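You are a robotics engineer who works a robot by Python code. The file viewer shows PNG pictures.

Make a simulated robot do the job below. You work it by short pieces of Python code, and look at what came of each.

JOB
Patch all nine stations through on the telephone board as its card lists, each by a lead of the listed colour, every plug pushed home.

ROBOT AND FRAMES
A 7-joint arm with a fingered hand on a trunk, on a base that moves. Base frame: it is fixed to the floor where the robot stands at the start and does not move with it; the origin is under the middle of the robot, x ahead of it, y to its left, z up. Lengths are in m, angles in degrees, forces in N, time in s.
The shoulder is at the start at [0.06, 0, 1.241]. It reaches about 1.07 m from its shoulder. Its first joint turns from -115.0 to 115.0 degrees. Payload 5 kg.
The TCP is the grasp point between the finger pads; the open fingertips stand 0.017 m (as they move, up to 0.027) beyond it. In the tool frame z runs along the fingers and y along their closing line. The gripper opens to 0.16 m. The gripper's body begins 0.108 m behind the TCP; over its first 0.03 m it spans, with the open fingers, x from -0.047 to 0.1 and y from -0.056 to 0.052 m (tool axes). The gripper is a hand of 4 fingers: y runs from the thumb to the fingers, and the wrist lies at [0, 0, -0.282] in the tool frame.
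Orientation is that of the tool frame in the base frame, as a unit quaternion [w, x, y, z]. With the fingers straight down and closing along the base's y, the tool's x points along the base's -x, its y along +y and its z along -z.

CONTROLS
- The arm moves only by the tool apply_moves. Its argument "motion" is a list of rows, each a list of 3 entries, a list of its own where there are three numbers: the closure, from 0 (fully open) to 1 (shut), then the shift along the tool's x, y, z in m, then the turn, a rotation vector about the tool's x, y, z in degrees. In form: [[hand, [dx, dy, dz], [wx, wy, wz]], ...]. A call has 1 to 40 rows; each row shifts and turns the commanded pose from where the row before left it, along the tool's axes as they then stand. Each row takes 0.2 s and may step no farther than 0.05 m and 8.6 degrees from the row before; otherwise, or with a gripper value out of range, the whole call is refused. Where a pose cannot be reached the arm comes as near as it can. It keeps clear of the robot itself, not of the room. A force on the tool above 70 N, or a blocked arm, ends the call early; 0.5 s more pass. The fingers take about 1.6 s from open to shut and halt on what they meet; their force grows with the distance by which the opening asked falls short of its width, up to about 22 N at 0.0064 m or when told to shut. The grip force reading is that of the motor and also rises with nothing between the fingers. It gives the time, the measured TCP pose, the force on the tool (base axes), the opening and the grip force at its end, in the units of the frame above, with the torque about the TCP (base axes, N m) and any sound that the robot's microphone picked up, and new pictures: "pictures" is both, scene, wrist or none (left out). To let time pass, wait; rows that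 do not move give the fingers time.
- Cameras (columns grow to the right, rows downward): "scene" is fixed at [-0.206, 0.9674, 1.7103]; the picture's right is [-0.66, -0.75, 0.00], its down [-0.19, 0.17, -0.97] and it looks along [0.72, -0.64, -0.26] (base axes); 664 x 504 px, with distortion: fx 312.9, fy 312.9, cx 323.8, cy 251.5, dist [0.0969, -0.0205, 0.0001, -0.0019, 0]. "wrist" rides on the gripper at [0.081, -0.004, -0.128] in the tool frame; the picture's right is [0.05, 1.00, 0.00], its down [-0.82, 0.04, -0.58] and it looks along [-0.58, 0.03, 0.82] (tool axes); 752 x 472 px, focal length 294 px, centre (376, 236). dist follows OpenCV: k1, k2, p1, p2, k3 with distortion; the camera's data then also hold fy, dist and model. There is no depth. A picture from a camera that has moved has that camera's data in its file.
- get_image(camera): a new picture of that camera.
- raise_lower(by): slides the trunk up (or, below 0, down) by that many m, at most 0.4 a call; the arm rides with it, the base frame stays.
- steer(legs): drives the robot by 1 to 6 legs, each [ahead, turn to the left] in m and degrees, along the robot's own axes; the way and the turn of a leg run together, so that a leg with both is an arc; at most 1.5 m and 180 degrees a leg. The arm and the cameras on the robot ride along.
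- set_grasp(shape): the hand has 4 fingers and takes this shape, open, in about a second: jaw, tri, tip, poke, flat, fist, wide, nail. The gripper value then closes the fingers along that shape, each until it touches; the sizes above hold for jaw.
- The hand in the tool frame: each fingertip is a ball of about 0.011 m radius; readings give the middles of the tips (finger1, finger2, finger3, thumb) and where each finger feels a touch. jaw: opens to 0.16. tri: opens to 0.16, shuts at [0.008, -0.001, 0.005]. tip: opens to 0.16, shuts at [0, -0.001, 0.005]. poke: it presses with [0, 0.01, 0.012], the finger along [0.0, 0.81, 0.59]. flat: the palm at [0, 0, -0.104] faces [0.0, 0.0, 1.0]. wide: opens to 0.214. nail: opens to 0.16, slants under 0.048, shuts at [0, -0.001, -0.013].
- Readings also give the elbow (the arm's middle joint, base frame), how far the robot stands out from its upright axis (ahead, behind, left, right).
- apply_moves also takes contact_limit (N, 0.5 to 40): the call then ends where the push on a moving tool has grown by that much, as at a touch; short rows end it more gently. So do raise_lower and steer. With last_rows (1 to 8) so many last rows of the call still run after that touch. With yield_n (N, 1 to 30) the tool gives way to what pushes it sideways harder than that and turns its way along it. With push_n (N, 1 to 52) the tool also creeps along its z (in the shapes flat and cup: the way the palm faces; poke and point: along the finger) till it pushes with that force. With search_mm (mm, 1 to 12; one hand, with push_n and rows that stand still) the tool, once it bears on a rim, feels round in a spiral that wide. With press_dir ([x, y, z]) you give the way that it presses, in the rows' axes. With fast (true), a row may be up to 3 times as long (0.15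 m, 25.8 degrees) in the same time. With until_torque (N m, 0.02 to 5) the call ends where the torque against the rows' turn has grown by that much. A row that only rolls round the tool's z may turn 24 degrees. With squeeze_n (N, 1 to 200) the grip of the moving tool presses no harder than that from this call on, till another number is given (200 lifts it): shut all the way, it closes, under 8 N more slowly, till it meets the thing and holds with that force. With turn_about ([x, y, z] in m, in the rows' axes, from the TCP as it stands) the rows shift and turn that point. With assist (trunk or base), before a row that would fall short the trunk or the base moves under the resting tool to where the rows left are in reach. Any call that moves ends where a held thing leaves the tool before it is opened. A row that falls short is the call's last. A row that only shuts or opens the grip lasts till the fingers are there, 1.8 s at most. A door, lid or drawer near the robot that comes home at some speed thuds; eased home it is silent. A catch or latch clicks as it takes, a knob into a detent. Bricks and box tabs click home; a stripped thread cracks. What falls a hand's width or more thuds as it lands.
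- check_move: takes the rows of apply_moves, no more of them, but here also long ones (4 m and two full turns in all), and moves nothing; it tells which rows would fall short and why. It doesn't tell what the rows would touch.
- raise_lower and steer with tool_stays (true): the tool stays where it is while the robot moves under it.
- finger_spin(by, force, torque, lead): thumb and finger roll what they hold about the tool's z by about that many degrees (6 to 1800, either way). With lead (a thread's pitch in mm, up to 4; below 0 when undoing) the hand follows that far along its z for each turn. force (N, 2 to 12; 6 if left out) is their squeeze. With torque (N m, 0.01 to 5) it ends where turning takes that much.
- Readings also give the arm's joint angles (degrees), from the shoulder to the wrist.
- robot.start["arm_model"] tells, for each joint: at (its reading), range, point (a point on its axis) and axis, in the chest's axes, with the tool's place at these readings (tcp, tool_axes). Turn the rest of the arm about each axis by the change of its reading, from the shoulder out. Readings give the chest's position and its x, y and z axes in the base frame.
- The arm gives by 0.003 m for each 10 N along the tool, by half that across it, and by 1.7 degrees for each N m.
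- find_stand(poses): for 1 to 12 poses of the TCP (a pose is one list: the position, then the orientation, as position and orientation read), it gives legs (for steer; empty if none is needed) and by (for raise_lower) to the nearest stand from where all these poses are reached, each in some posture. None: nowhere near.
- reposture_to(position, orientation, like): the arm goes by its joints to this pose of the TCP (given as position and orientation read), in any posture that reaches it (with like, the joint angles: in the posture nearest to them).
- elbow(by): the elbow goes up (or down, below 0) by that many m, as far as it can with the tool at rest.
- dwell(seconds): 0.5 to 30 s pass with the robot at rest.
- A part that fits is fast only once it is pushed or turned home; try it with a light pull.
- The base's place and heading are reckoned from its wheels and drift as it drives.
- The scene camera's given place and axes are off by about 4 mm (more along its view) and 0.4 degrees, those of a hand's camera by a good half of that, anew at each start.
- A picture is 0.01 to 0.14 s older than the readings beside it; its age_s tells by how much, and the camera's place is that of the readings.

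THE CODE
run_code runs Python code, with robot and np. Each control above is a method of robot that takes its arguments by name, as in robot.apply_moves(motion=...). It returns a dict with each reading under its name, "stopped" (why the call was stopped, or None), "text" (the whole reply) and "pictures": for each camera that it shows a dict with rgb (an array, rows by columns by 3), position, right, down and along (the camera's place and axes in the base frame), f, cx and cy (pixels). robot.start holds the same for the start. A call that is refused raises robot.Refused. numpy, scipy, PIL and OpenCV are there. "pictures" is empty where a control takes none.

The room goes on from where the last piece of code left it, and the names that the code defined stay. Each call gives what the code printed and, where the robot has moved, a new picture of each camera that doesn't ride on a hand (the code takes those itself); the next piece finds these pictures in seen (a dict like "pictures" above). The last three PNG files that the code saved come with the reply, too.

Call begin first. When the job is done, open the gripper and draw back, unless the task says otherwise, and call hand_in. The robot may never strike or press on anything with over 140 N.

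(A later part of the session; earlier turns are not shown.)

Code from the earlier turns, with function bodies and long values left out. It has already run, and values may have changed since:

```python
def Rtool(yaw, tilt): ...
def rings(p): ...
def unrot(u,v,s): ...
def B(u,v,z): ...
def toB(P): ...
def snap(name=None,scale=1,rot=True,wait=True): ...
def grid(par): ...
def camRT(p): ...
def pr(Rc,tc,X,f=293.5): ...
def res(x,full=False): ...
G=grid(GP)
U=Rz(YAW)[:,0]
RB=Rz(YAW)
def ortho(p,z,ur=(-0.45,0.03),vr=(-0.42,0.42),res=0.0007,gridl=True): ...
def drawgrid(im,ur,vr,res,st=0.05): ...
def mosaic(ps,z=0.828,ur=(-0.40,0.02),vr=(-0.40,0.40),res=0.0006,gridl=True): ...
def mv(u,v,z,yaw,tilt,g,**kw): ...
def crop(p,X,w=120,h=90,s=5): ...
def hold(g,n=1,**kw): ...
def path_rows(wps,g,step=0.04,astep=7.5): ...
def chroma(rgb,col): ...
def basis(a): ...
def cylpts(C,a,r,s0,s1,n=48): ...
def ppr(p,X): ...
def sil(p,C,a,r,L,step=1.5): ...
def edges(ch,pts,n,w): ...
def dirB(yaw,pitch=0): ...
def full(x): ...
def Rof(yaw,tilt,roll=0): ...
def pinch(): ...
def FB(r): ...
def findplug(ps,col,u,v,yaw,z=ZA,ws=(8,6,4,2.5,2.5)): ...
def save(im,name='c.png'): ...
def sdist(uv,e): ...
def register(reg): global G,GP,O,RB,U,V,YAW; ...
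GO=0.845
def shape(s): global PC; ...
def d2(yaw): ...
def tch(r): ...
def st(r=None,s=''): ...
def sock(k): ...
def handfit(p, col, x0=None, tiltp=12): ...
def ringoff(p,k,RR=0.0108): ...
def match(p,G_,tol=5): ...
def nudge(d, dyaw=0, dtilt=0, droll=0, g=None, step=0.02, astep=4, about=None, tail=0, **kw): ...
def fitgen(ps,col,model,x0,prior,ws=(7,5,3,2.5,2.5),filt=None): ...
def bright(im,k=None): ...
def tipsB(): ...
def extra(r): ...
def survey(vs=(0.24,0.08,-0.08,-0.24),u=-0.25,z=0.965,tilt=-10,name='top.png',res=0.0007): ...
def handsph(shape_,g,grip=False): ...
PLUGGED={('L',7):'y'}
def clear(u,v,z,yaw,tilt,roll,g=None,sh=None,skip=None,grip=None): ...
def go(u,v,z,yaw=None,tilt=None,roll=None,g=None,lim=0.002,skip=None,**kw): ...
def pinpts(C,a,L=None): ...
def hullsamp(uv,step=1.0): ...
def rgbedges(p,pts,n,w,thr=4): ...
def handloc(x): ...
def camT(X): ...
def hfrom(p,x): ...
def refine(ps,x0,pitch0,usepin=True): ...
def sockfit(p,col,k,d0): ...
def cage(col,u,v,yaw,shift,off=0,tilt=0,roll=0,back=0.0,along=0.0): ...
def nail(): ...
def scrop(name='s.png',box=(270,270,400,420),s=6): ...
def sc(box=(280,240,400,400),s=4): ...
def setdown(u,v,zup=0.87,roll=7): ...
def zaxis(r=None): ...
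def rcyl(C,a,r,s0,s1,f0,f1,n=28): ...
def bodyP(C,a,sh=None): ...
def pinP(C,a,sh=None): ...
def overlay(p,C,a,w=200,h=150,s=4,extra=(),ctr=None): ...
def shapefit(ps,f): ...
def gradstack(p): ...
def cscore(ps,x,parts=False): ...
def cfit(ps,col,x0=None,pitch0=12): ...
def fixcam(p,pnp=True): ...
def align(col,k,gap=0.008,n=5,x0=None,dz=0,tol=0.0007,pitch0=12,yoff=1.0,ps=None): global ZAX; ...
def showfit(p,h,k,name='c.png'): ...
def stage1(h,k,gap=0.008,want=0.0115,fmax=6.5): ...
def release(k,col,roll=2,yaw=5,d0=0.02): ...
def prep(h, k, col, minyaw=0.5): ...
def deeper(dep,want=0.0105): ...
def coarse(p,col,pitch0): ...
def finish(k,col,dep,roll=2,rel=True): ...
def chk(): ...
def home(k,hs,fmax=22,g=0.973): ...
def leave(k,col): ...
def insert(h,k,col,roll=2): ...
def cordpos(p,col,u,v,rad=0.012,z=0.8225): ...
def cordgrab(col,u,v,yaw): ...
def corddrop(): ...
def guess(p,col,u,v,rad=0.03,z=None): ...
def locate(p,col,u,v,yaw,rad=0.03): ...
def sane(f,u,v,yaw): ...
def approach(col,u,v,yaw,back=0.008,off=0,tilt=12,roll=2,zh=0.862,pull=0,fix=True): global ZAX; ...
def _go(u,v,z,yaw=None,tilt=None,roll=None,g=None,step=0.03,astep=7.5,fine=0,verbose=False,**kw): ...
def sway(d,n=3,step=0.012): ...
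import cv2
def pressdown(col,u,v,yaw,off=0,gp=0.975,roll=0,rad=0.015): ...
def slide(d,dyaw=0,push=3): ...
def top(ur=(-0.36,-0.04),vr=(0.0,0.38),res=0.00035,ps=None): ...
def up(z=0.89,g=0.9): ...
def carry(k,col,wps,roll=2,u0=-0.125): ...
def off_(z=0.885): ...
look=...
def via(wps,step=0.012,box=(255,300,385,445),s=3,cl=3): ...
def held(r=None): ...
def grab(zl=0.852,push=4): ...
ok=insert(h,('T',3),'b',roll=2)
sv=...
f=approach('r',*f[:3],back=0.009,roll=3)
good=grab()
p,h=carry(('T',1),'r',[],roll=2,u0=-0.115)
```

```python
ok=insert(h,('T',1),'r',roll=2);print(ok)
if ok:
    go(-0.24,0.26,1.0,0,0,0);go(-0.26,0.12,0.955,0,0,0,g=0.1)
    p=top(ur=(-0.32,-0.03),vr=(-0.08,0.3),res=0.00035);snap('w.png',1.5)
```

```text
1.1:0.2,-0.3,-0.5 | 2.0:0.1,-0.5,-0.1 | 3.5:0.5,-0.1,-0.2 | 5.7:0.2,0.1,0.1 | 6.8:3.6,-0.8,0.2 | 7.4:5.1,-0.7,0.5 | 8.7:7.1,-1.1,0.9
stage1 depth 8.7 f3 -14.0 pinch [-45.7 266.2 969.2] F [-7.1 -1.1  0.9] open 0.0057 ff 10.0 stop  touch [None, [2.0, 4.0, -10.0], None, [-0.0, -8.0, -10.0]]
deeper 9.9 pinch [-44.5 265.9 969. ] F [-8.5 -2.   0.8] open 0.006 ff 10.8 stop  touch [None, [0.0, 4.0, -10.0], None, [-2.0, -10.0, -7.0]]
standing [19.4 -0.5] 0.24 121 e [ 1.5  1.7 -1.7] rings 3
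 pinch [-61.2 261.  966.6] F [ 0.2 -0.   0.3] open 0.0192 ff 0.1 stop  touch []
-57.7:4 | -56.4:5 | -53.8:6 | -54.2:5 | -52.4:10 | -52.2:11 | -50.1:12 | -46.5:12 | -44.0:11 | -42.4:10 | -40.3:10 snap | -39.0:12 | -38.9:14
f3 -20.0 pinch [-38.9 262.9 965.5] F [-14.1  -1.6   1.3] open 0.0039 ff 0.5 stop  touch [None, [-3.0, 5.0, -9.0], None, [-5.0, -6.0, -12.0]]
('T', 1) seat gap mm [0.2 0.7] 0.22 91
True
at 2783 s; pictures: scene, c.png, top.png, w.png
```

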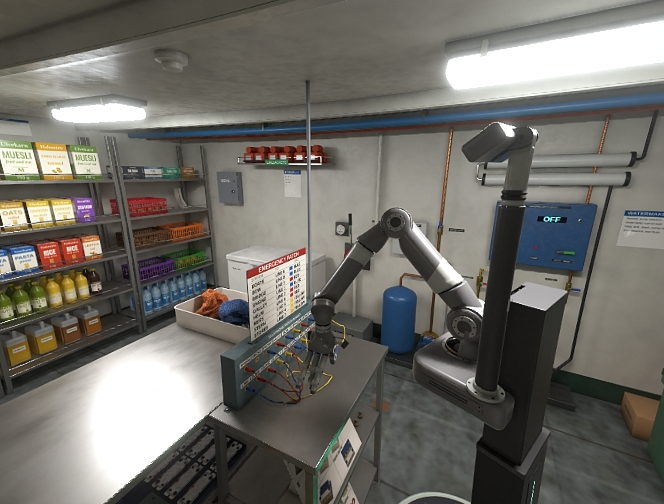

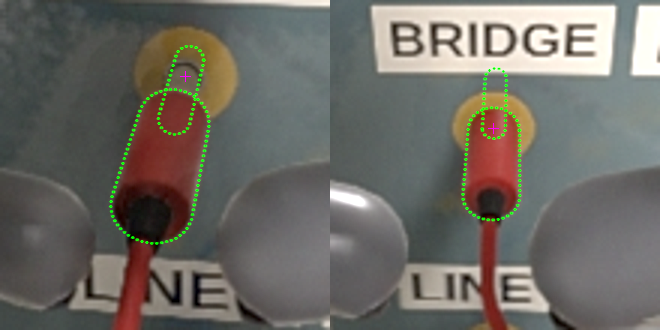

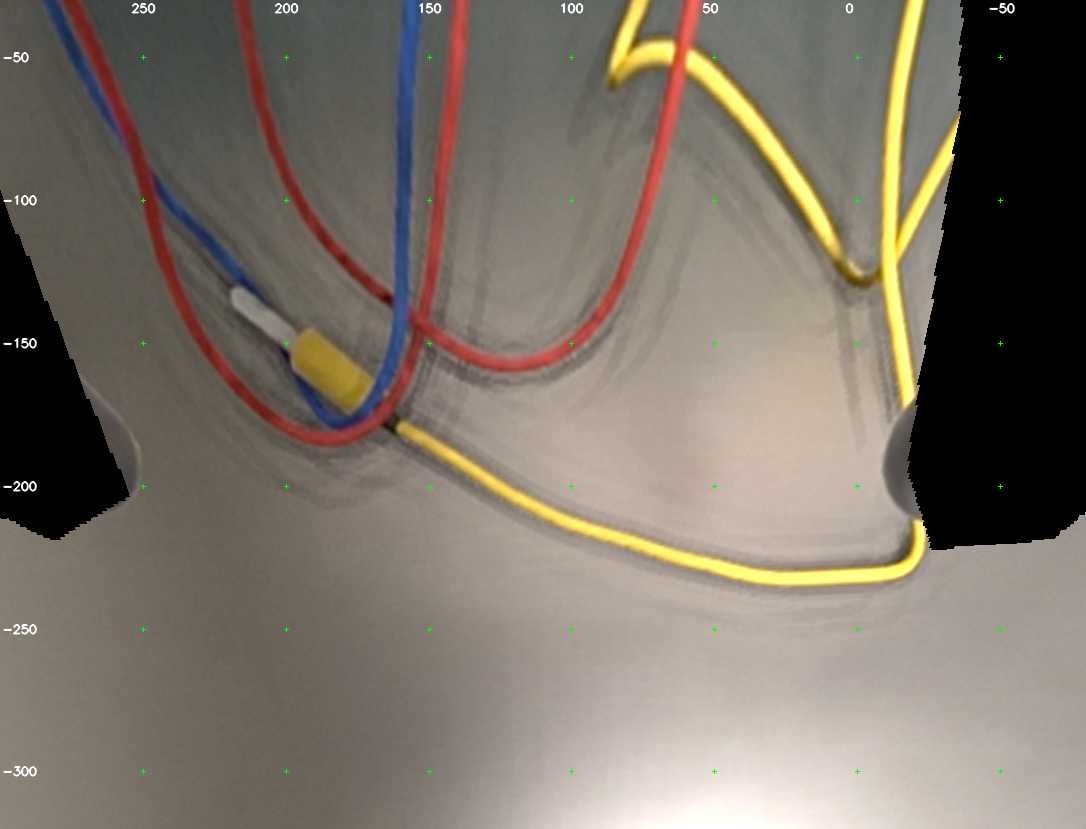

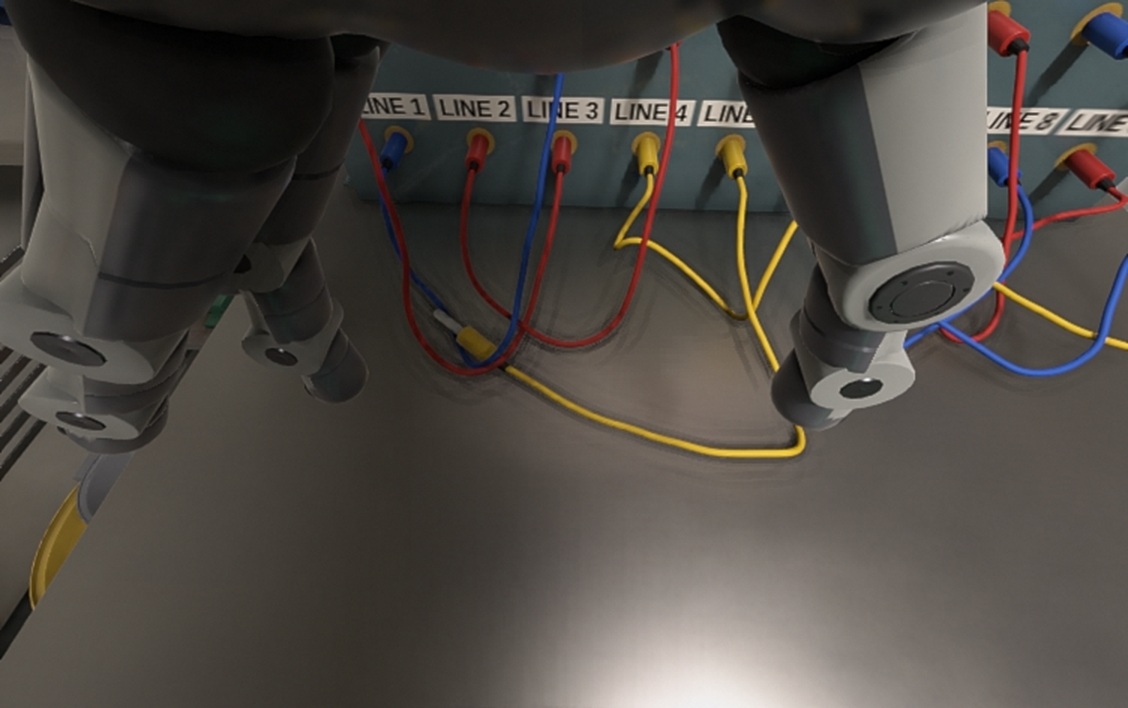

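```python
nail()
r=go(-0.25,0.06,0.94,75,0,0,g=0.9);print(np.round(r['joint angles']))
cordgrab('y',-0.224,0.07,75)
ims=[]
for w in [(-0.255,0.025,0.842),(-0.29,-0.03,0.842)]:
    r=go(*w,step=0.006,contact_limit=3);st(r);ims.append(sc((245,330,365,440),5))
    if r['stopped']: break
save(np.hstack(ims),'c.png');p=snap('w.png',1.3)
```

```text
[   7.   43.   39.  114.  -56.   45. -136.]
cord -0.2241 0.0696 70.3
 pinch [-226.3   71.6  833.6] F [-0.9  0.1  3.7] open 0.0 ff 5.2 stop  touch [[30.0, 114.0, 2.0], None, [-30.0, 115.0, 2.0], None]
aerr 0.7 pinch [-234.8   51.4  846.6] F [0.2 0.2 1.6] open 0.0 ff 5.9 stop stopped in row 6: the force on the tool changed by as much a touch [[30.0, 95.0, 15.0], None, [-30.0, 95.0, 14.0], None]
 pinch [-234.8   51.4  846.6] F [0.2 0.2 1.6] open 0.0 ff 5.9 stop stopped in row 6: the force on the tool changed by as much a touch [[30.0, 95.0, 15.0], None, [-30.0, 95.0, 14.0], None]
at 2800 s; pictures: scene, c.png, w.png
```

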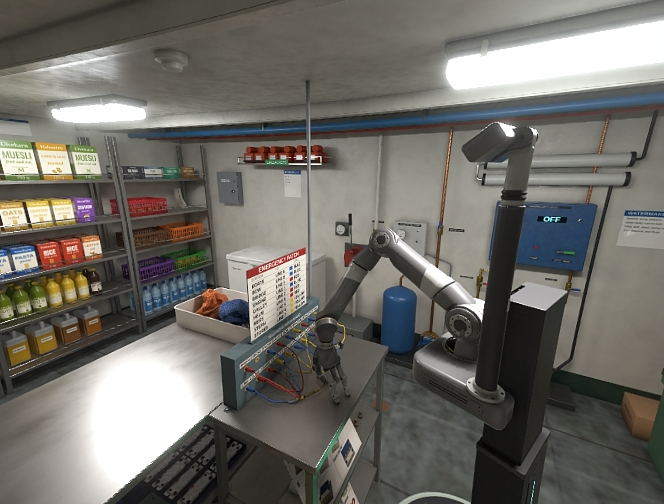

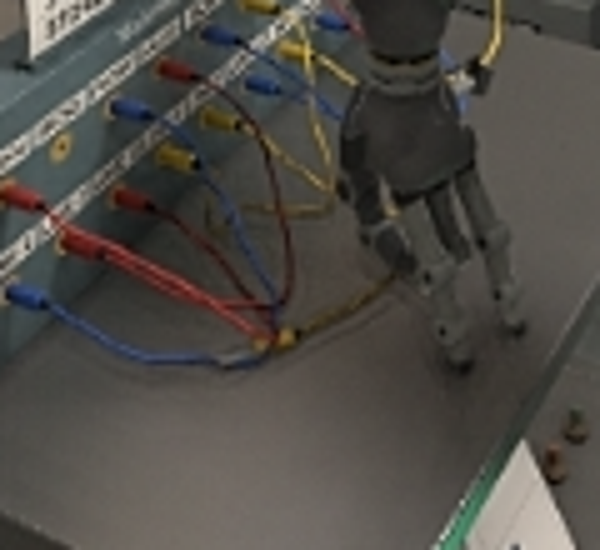

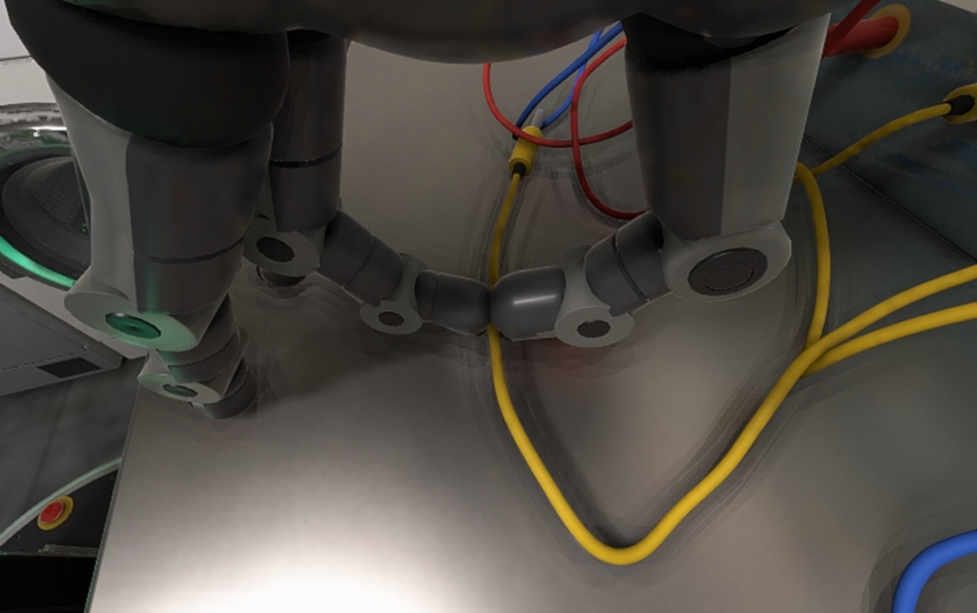

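```python
u_,v_,z_=pinch();go(u_,v_,0.855,roll=4,step=0.005)
ims=[]
for w in [(-0.262,0.015,0.853),(-0.295,-0.03,0.853)]:
    r=go(*w,step=0.006,contact_limit=3);st(r);ims.append(sc((245,330,365,440),5))
    if r['stopped']: break
save(np.hstack(ims),'c.png');p=snap('w.png',1.3)
```

```text
pinch [-261.6   14.3  854.9] F [0.6 0.1 0.1] open 0.0 ff 5.6 stop  touch []
 pinch [-295.   -29.2  853.9] F [ 1.   0.3 -0.2] open 0.0 ff 5.5 stop  touch []
at 2807 s; pictures: scene, c.png, w.png
```

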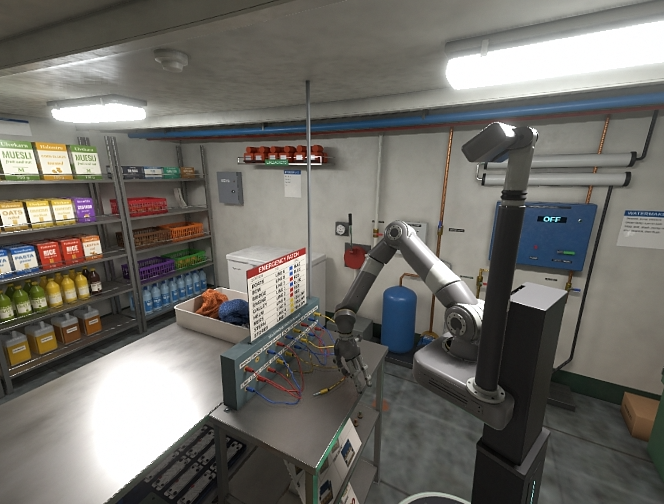

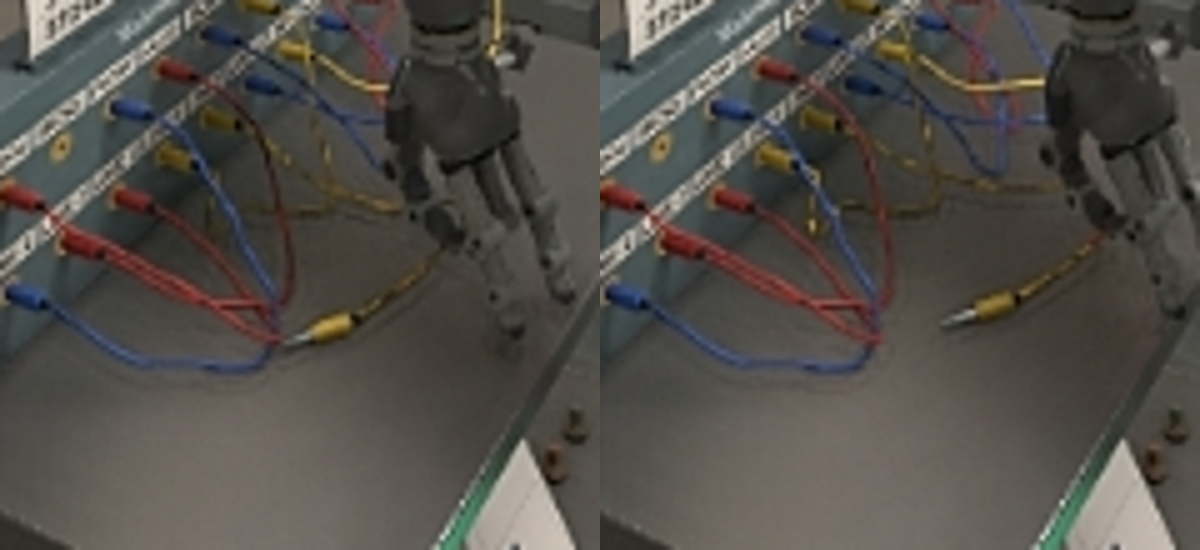

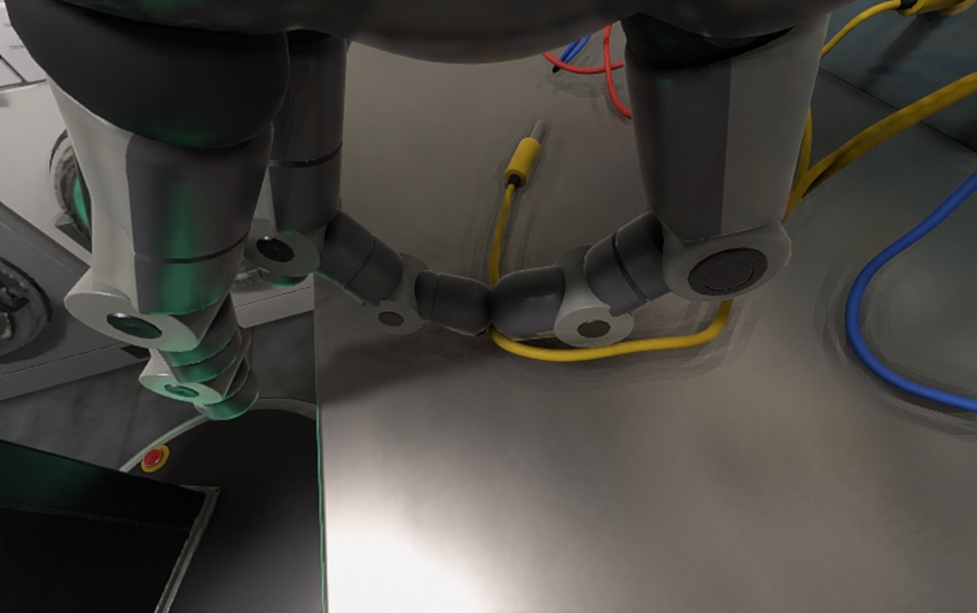

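```python
corddrop()
go(-0.28,0.04,0.93,50,0,0,g=0.1)
p=top(ur=(-0.36,-0.08),vr=(-0.1,0.25),res=0.0004)
f=locate(p,'y',-0.238,0.085,50,0.04);print(f)
s_=sock(('T',2))
for rl in (-3,2,6,12):
    print(rl,[ (u,g,clear(u,s_[1],s_[2]+0.005,1,12,rl,g=g)['plug'],clear(u,s_[1],s_[2]+0.005,1,12,rl,g=g)['pk']) for u,g in ((-0.042,1.0),(-0.037,0.97),(-0.045,0.87))])
```

```text
no plug (np.float64(0.05542801381774873), np.float64(-0.28920714642678663), np.float64(0.10621539230384808), np.float64(52.39536647741648))
None
-3 [(-0.042, 1.0, np.float64(0.0097), ('T', 1)), (-0.037, 0.97, np.float64(0.0102), ('T', 1)), (-0.045, 0.87, np.float64(0.006), ('T', 3))]
2 [(-0.042, 1.0, np.float64(0.0112), ('T', 3)), (-0.037, 0.97, np.float64(0.0087), ('T', 3)), (-0.045, 0.87, np.float64(0.0034), ('T', 3))]
6 [(-0.042, 1.0, np.float64(0.0085), ('T', 3)), (-0.037, 0.97, np.float64(0.0057), ('T', 3)), (-0.045, 0.87, np.float64(0.002), ('T', 3))]
12 [(-0.042, 1.0, np.float64(0.0049), ('T', 3)), (-0.037, 0.97, np.float64(0.0018), ('T', 3)), (-0.045, 0.87, np.float64(-0.0008), ('T', 3))]
at 2813 s; pictures: scene, top.png
```

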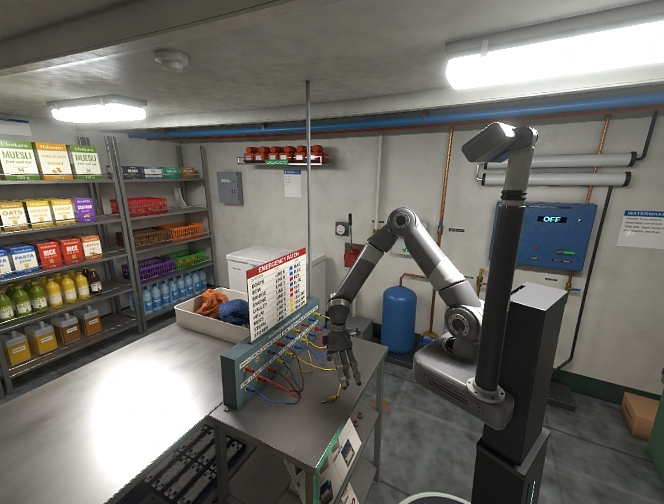

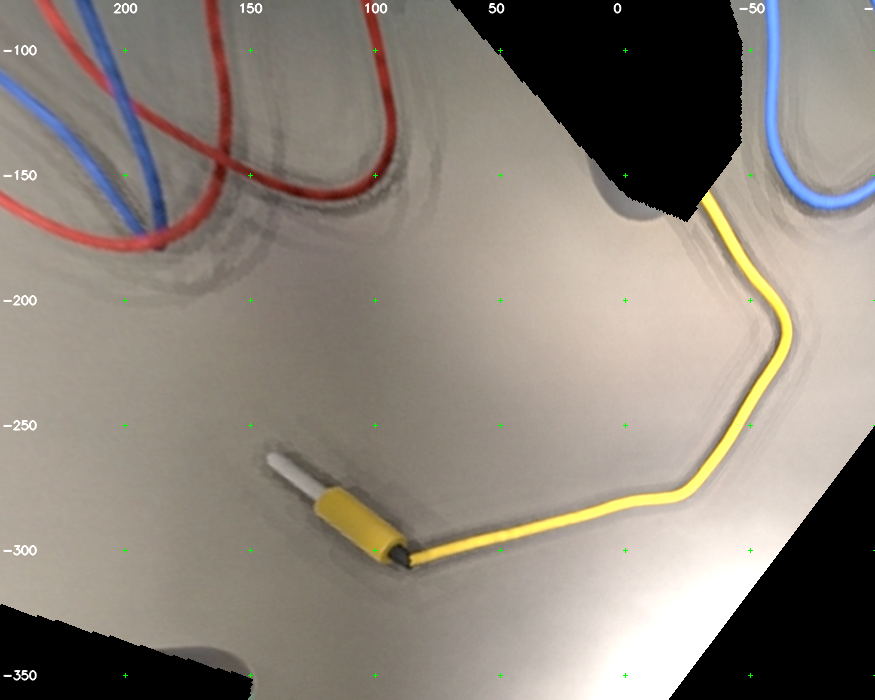

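```python
f=locate(p,'y',-0.289,0.106,52,0.02);print(f)
go(-0.3,0.1,0.90,52,12,2,g=GO)
f=approach('y',*f[:3],back=0.009,roll=2)
good=grab();print(good)
for w in [(-0.29,0.105,0.89,48),(-0.25,0.15,0.955,28),(-0.18,0.19,0.975,10)]:
    r=go(*w,step=0.012,astep=4,contact_limit=2);st(r)
    if r['stopped'] or not held(): raise RuntimeError('stop')
p,h=carry(('T',2),'y',[],roll=1,u0=-0.115)
save(sc((235,320,365,440),6),'d.png')
```

```text
(-0.2913099448437141, 0.1029852529721591, 51.868924718128035, 0.2698241204701786, 96.0)
seen [ -0.2918   0.1013  51.6183   0.1834 121.    ]
between tips [11.7 -0.4 -6.6  0.7 12.6] [0.38 0.37 0.35 0.66 0.69]
between tips [ 8.5 -0.5 -6.6  0.8 13.4] [0.38 0.31 0.35 0.65 0.67]
shut pinch [-295.3   96.   832.1] F [0.9 0.1 3.1] open 0.0098 ff 4.5 stop  touch [None, [-0.0, 5.0, -10.0], [-28.0, 104.0, 9.0], [4.0, -10.0, -8.0]]
lift pinch [-295.6   96.6  850.3] F [ 0.  -0.1 -0.2] open 0.0067 ff 10.8 stop  touch [None, [0.0, 4.0, -11.0], None, [1.0, -9.0, -10.0]]
True
 pinch [-291.   106.4  890.7] F [-0.   0.8 -0.4] open 0.0065 ff 9.9 stop  touch [None, [0.0, 4.0, -10.0], None, [1.0, -10.0, -10.0]]
 pinch [-250.   149.6  954.8] F [0.5 0.1 0.3] open 0.0065 ff 10.6 stop  touch [None, [0.0, 4.0, -10.0], None, [1.0, -9.0, -10.0]]
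 pinch [-178.8  189.2  974.7] F [-0.1  0.8  0. ] open 0.0065 ff 10.0 stop  touch [None, [0.0, 4.0, -10.0], None, [1.0, -10.0, -10.0]]
 pinch [-82.6 196.7 969. ] F [-0.5  0.3 -0.1] open 0.0065 ff 9.9 stop  touch [None, [0.0, 4.0, -10.0], None, [1.0, -9.0, -10.0]]
fit [ 7.4 -2.9 -8.2  0.6 14.5] [0.41 0.54 0.42 0.44 0.53] rings 5 err [21.8  1.4  1.7] yaw 0.5 pitch -2.3
fit [ 7.4 -2.8 -8.3  0.5 14.4] [0.42 0.54 0.43 0.54 0.54] rings 6 err [-0.3 -1.5  0.5] yaw 0.4 pitch -0.3
fit [ 7.5 -2.8 -8.2  0.5 14.4] [0.44 0.55 0.43 0.59 0.52] rings 4 err [-0.7  0.6 -0.3] yaw 0.4 pitch -0.3
 pinch [-59.6 198.  969.5] F [-0.3 -0.5 -0.1] open 0.0065 ff 9.7 stop  touch [None, [0.0, 4.0, -9.0], None, [1.0, -9.0, -10.0]]
at 2848 s; pictures: scene, w.png, c.png, d.png
```

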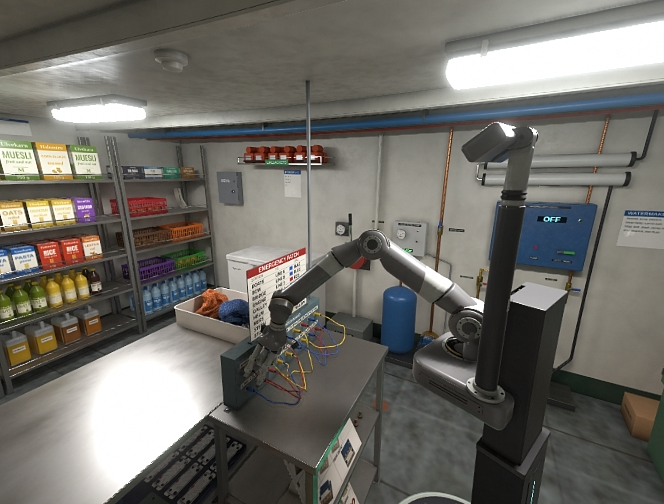

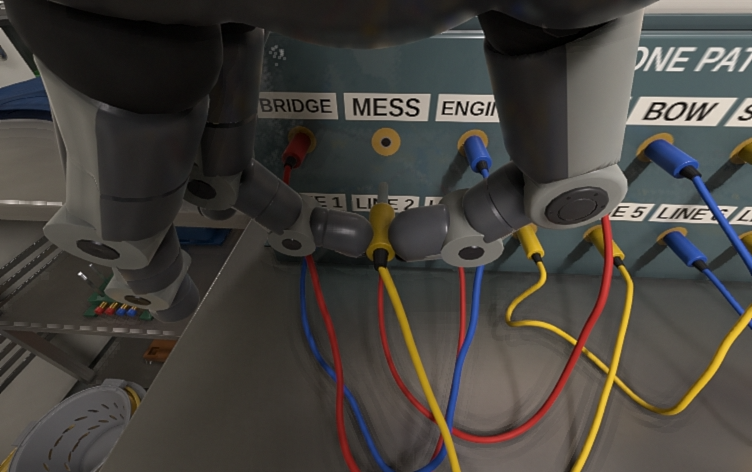

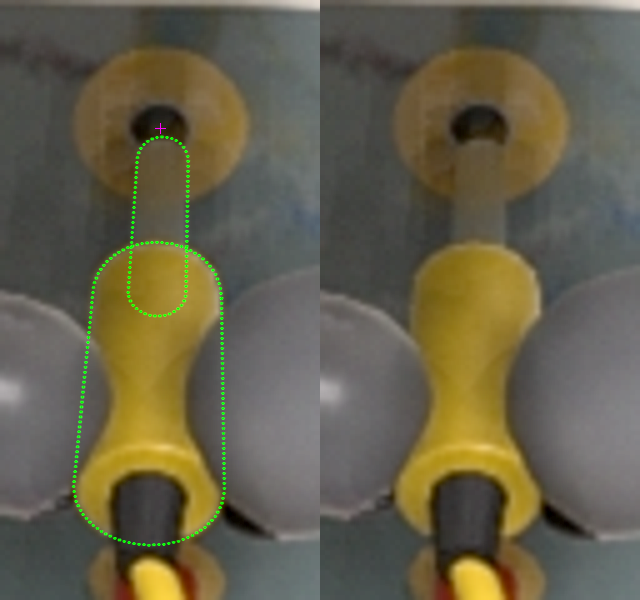

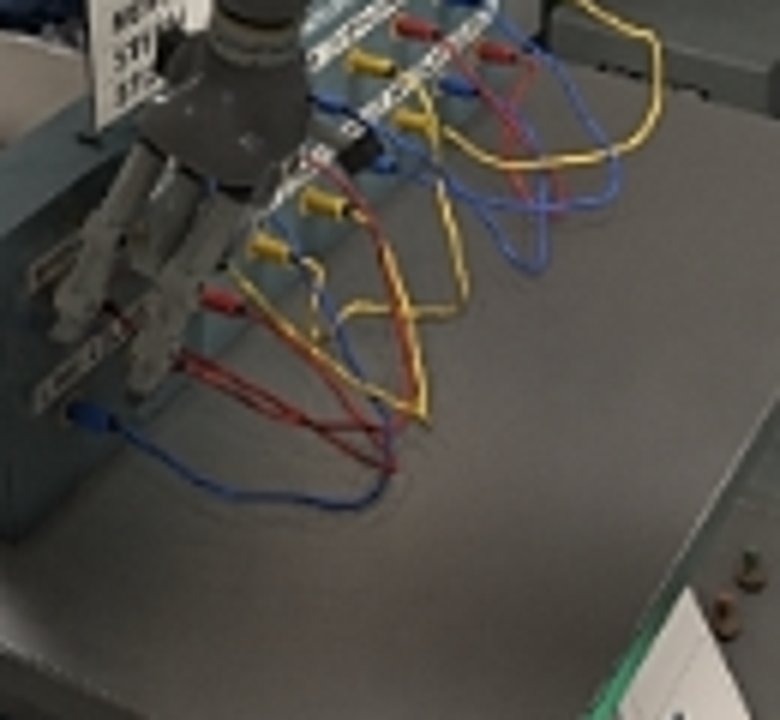

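```python
ok=insert(h,('T',2),'y',roll=1);print(ok,len(PLUGGED))
```

```text
-1.4:0.0,0.3,-0.0 | 0.3:0.3,0.0,-0.4 | 2.1:-0.2,0.2,-0.2 | 5.3:-0.0,0.2,-0.1 | 6.0:1.1,0.2,-0.1 | 6.9:2.4,0.2,0.0 | 8.8:4.5,-0.2,-0.3 | 10.0:3.9,-0.3,0.0
stage1 depth 10.0 f3 -11.4 pinch [-42.4 198.  971.1] F [-3.9 -0.3  0. ] open 0.0065 ff 10.2 stop  touch [None, [1.0, 4.0, -10.0], [-39.0, 95.0, 6.0], [1.0, -8.0, -11.0]]
standing [15.7  0.7] 0.2 68 e [ 6.  -2.3 -1.2] rings 6
 pinch [-63.8 196.4 965.7] F [-0.2  0.4 -0.3] open 0.0202 ff 0.0 stop  touch []
-54.8:4 | -53.0:4 | -51.5:6 | -49.7:9 | -48.3:11 | -47.9:12 | -43.8:9 | -43.2:9 | -39.8:9 | -38.9:9 snap | -38.1:12 | -37.0:16
f3 -16.8 pinch [-37.  196.2 963.4] F [-15.9  -0.1   1.1] open 0.0049 ff 2.6 stop  touch [None, [-5.0, 8.0, -9.0], None, [-4.0, -5.0, -11.0]]
('T', 2) seat gap mm [-1.3  0.4] 0.16 38
True 18
at 2882 s; pictures: scene, c.png
```

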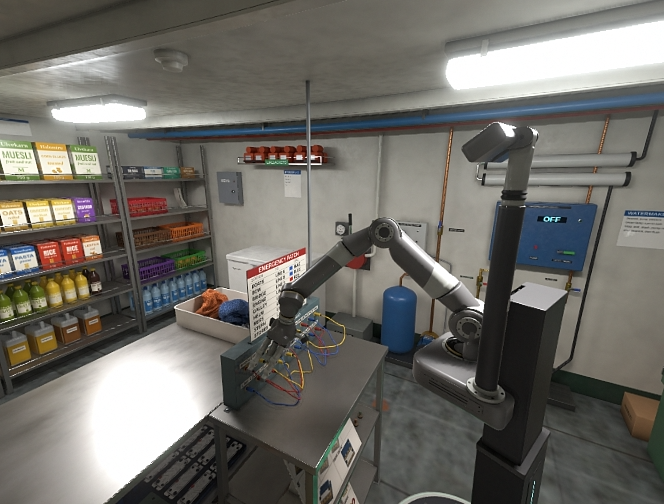

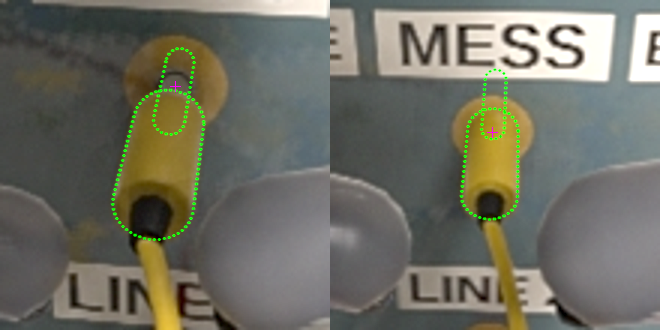

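```python
go(-0.2,0.198,1.04,0,15,0,step=0.02)
go(-0.27,0.0,1.2,0,25,0,g=0.0)
pc=snap('w.png',1.8)
ims=[];V={}
for v in (0.13,-0.13):
    go(-0.24,v,1.03,0,-3,0,g=0.0)
    V[v]=fixcam(snap('v%d.png'%(v>0),1.8))
```

```text
Traceback (most recent call last):
  File "code191", line 6, in <module>
    go(-0.24,v,1.03,0,-3,0,g=0.0)
    ~~^^^^^^^^^^^^^^^^^^^^^^^^^^^
  File "code41", line 38, in go
    a=np.r_[pinch(),cur['yaw'],cur['tilt'],cur['roll']]
            ~~~~~^^
  File "code16", line 6, in pinch
    P,R=pose();return toB(P+R@PC)
                      ~~~^^^^^^^^
  File "code9", line 6, in toB
    def toB(P): d=np.array(P)-O; return np.array([d@U,d@V,d[2]])
                                                      ~^~
ValueError: matmul: Input operand 1 does not have enough dimensions (has 0, gufunc core with signature (n?,k),(k,m?)->(n?,m?) requires 1)
at 2886 s; pictures: scene, w.png
```

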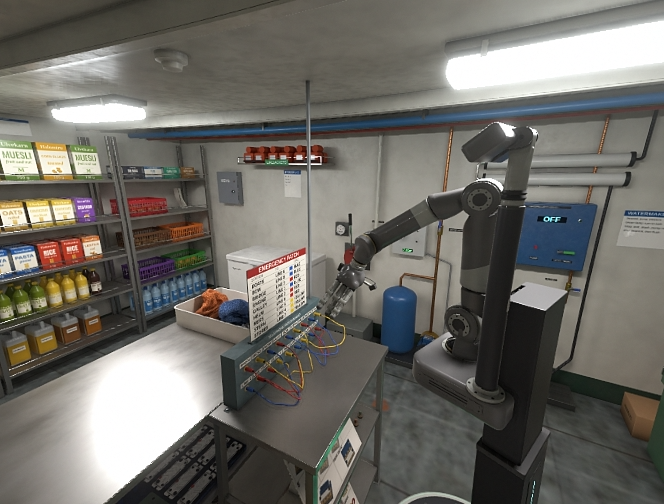

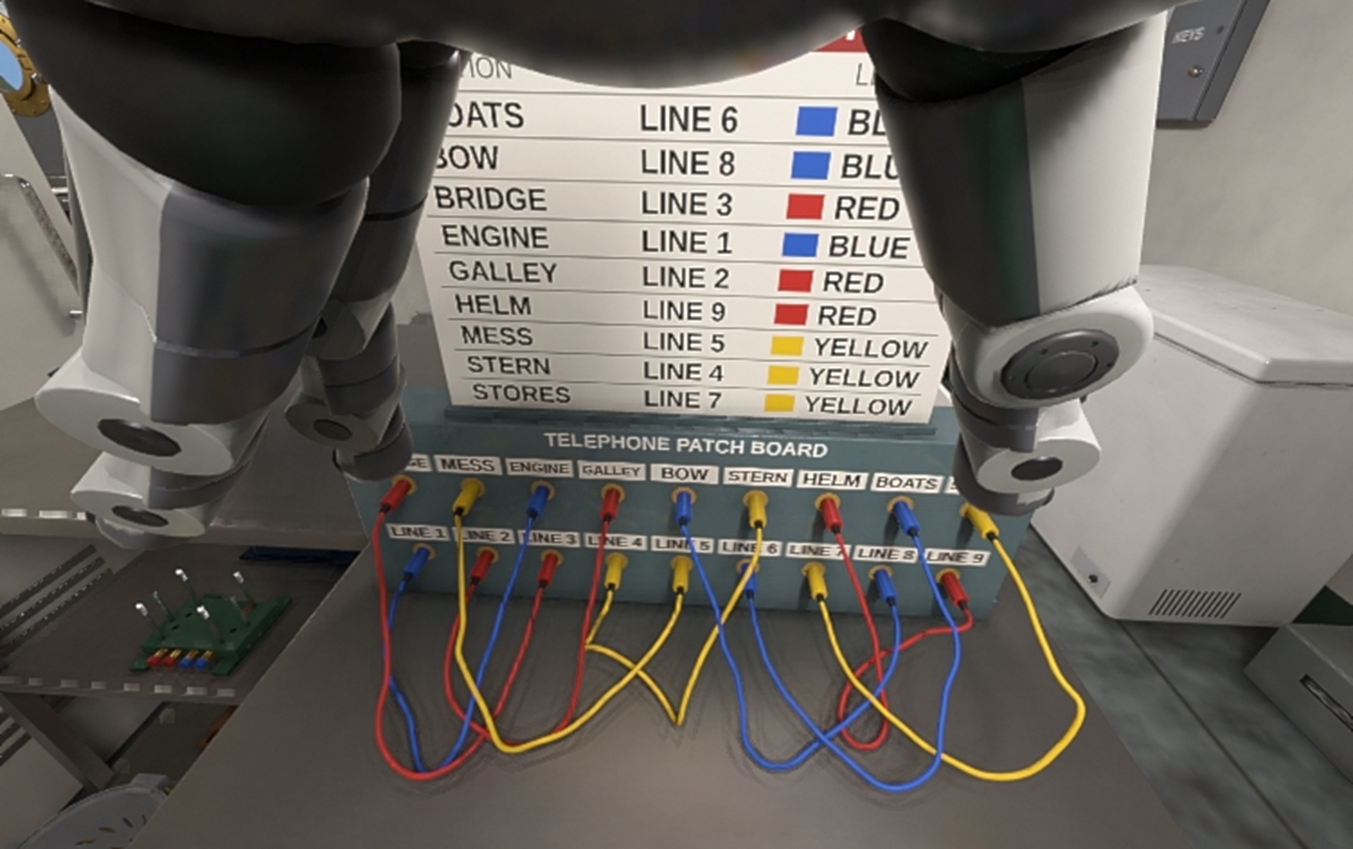

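```python
V=RB[:,1].copy();print(U,V,pinch())
views=[]
for v in (0.23,0.10,-0.03,-0.16,-0.27):
    go(-0.125,v,1.035,0,5,0,g=0.1)
    views.append(fixcam(snap()))
rows={}
tiles={}
for k,col in sorted(PLUGGED.items()):
    s_=sock(k);res=[]
    for p in views:
        dv=toB(p['P'])[1]-s_[1]
        if abs(dv)<0.075:
            try:
                hs=sockfit(p,col,k,0.0);res.append((round(dv,3),hs['x'].round(1).tolist(),round(hs['md'],2),hs['n']))
                if k not in tiles or hs['n']>tiles[k][0]: tiles[k]=(hs['n'],bright(overlay(p,hs['C'],hs['a'],50,60,3,extra=[G[k]])))
            except Exception as e: res.append(str(e)[:30])
    print(k,col,res)
try:
    save(np.vstack([np.hstack([tiles[(r_,c)][1] for c in range(1,10)]) for r_ in 'TL']),'c.png')
except Exception as e: print(e)
```

```text
[0.9383 0.3459 0.    ] [-0.3459  0.9383  0.    ] [-0.269  -0.0027  1.1987]
('L', 1) b [(np.float64(-0.029), [0.9, 0.7], 0.25, 54)]
('L', 2) r [(np.float64(0.036), [0.5, 0.6], 0.16, 73)]
('L', 3) r [(np.float64(-0.031), [1.0, -0.7], 0.38, 65)]
('L', 4) y [(np.float64(0.035), [-1.0, -0.9], 0.12, 39)]
('L', 5) y [(np.float64(-0.028), [-0.5, -0.2], 0.14, 38)]
('L', 6) b [(np.float64(0.038), [1.2, 0.1], 0.2, 46)]
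('L', 7) y [(np.float64(-0.025), [-0.4, -0.0], 0.19, 40)]
('L', 8) b [(np.float64(0.041), [0.9, -0.1], 0.24, 73), (np.float64(-0.071), [0.5, 0.9], 0.12, 62)]
('L', 9) r [(np.float64(-0.005), [0.1, 0.0], 0.12, 62)]
('T', 1) r [(np.float64(-0.029), [0.7, 0.4], 0.34, 83)]
('T', 2) y [(np.float64(0.036), [-1.6, 1.3], 0.18, 41)]
('T', 3) b [(np.float64(-0.031), [0.3, 0.4], 0.14, 81)]
('T', 4) r [(np.float64(0.035), [0.3, 0.2], 0.31, 85)]
('T', 5) b [(np.float64(-0.028), [0.4, 0.7], 0.14, 83)]
('T', 6) y [(np.float64(0.038), [-1.3, -0.3], 0.07, 41)]
('T', 7) r [(np.float64(-0.025), [0.5, 0.1], 0.17, 86)]
('T', 8) b [(np.float64(0.041), [0.5, -1.1], 0.2, 84), (np.float64(-0.071), [0.7, 0.4], 0.15, 82)]
('T', 9) y [(np.float64(-0.005), [0.7, -0.2], 0.09, 42)]
at 2897 s; pictures: scene, c.png
```

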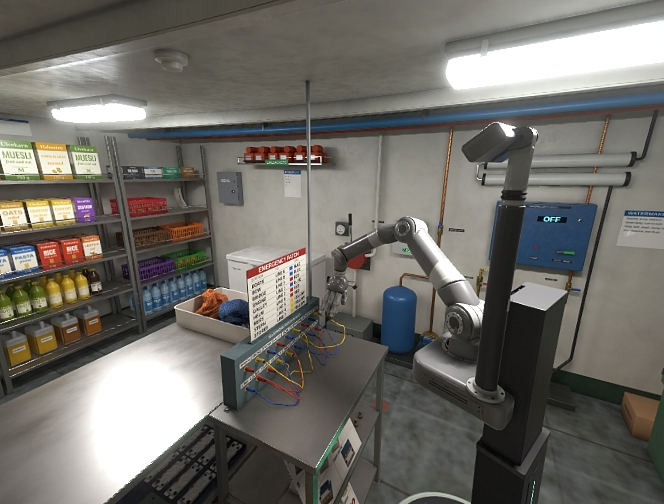

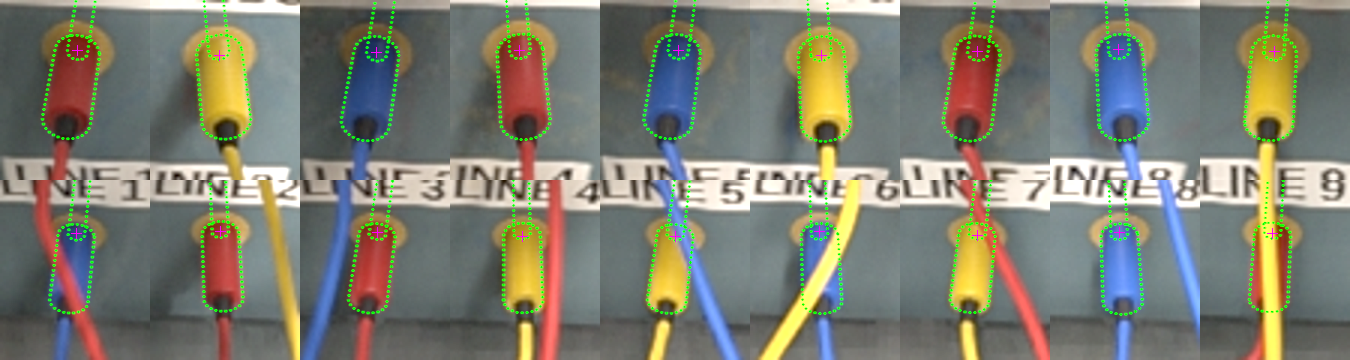

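```python
def crop_at(p,P,w=30,h=30,s=5):
    d=P-np.array(p['position']);x=d@np.array(p['right']);y=d@np.array(p['down']);z=d@np.array(p['along'])
    c=p['cx']+p['f']*x/z;r=p['cy']+p['f']*y/z
    im=cv2.getRectSubPix(p['rgb'],(w,h),(float(c),float(r)))
    return cv2.resize(im[::-1,::-1].copy(),None,fx=s,fy=s,interpolation=cv2.INTER_CUBIC)
T=[]
for r_ in 'TL':
    row=[]
    for c in range(1,10):
        s_=sock((r_,c));dvs=np.array([toB(p['P'])[1]-s_[1] for p in views])
        i=np.argmin(np.abs(np.abs(dvs)-0.095)+(dvs<0)*0.02)
        row.append(bright(crop_at(views[i],B(-0.008,s_[1],s_[2]),34,40,5)))
    T.append(np.hstack(row))
save(np.vstack(T),'c.png')
go(-0.24,-0.2,1.1,0,5,0,g=0.0)
r=go(-0.36,-0.1,1.2,0,10,0,g=0.0);r=shape('jaw');r=hold(0.0,2);st(r)
p=snap('w.png',1.8);save(sc((205,270,400,460),5),'d.png')
```

```text
pinch [-357.1 -102.6 1182.7] F [ 0.1 -0.2  0.2] open 0.1597 ff 0.0 stop  touch []
at 2902 s; pictures: scene, c.png, w.png, d.png
```

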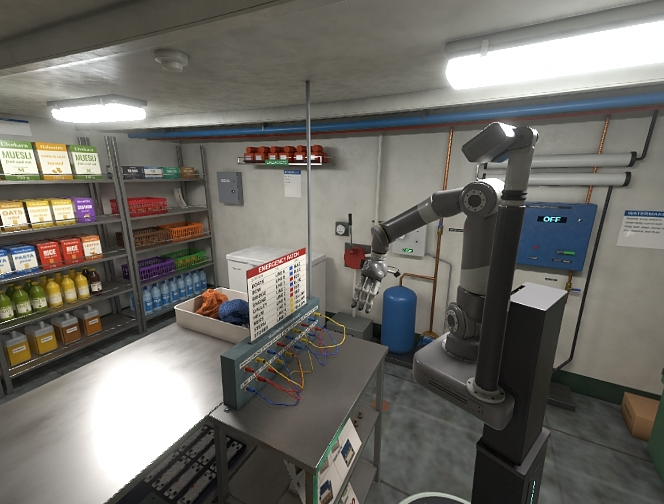

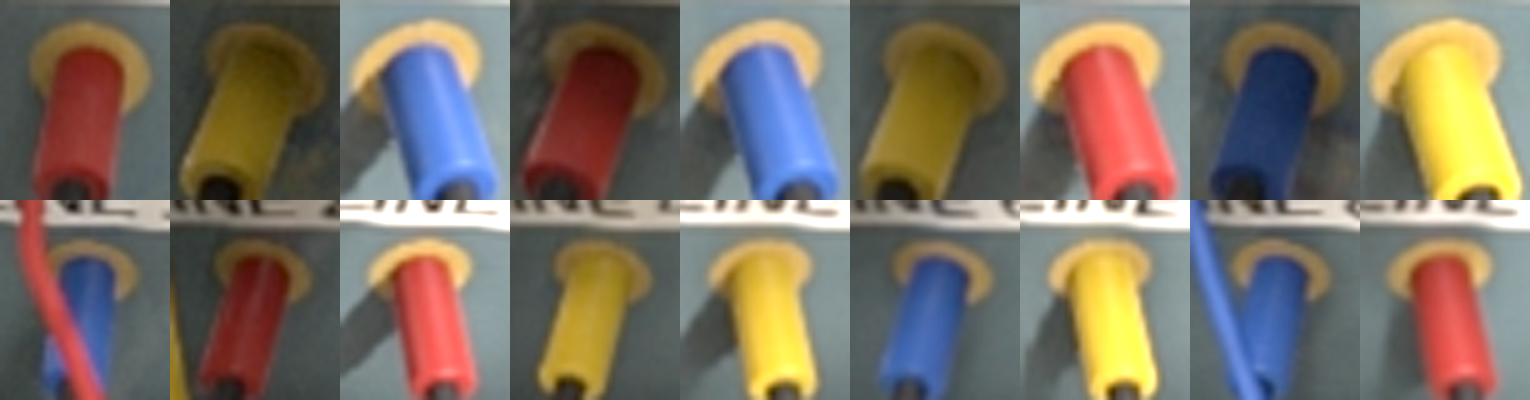

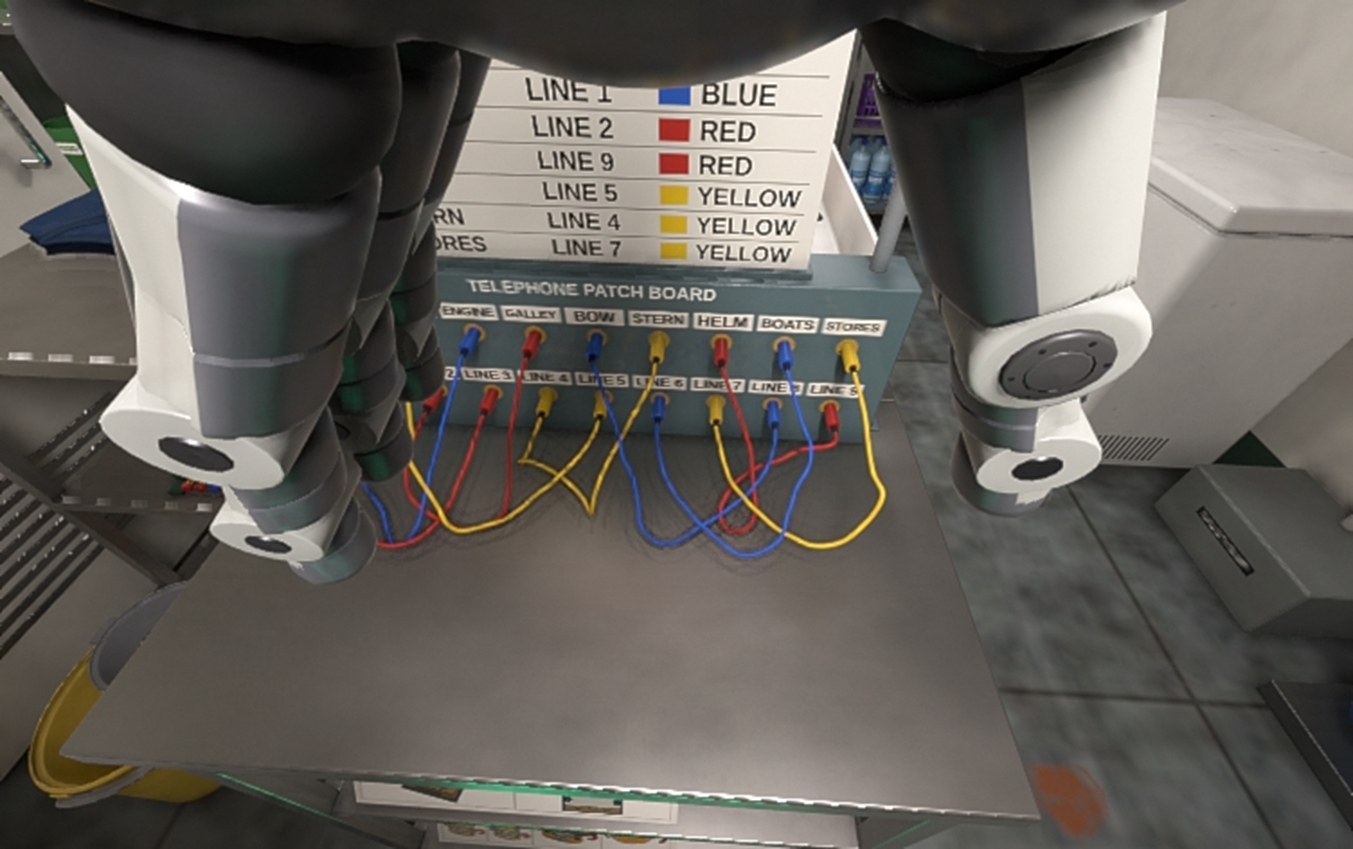

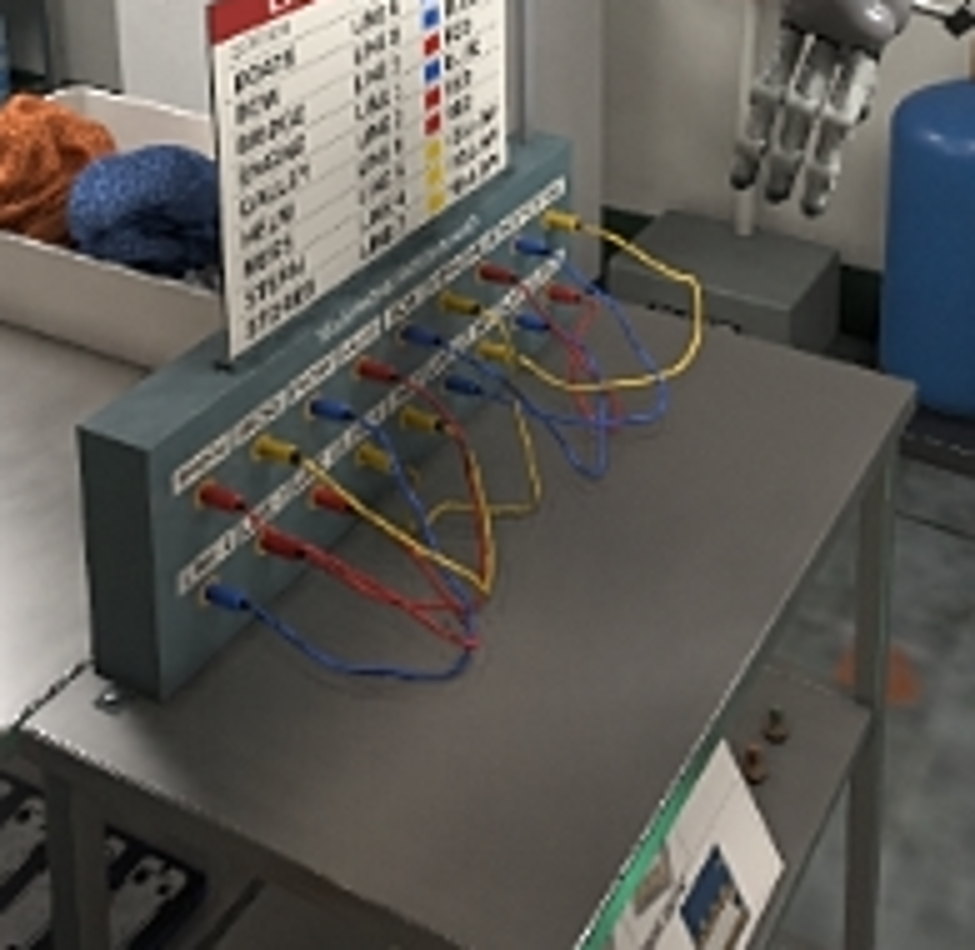

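Request:
hand_in()

```text
Handed in.
```

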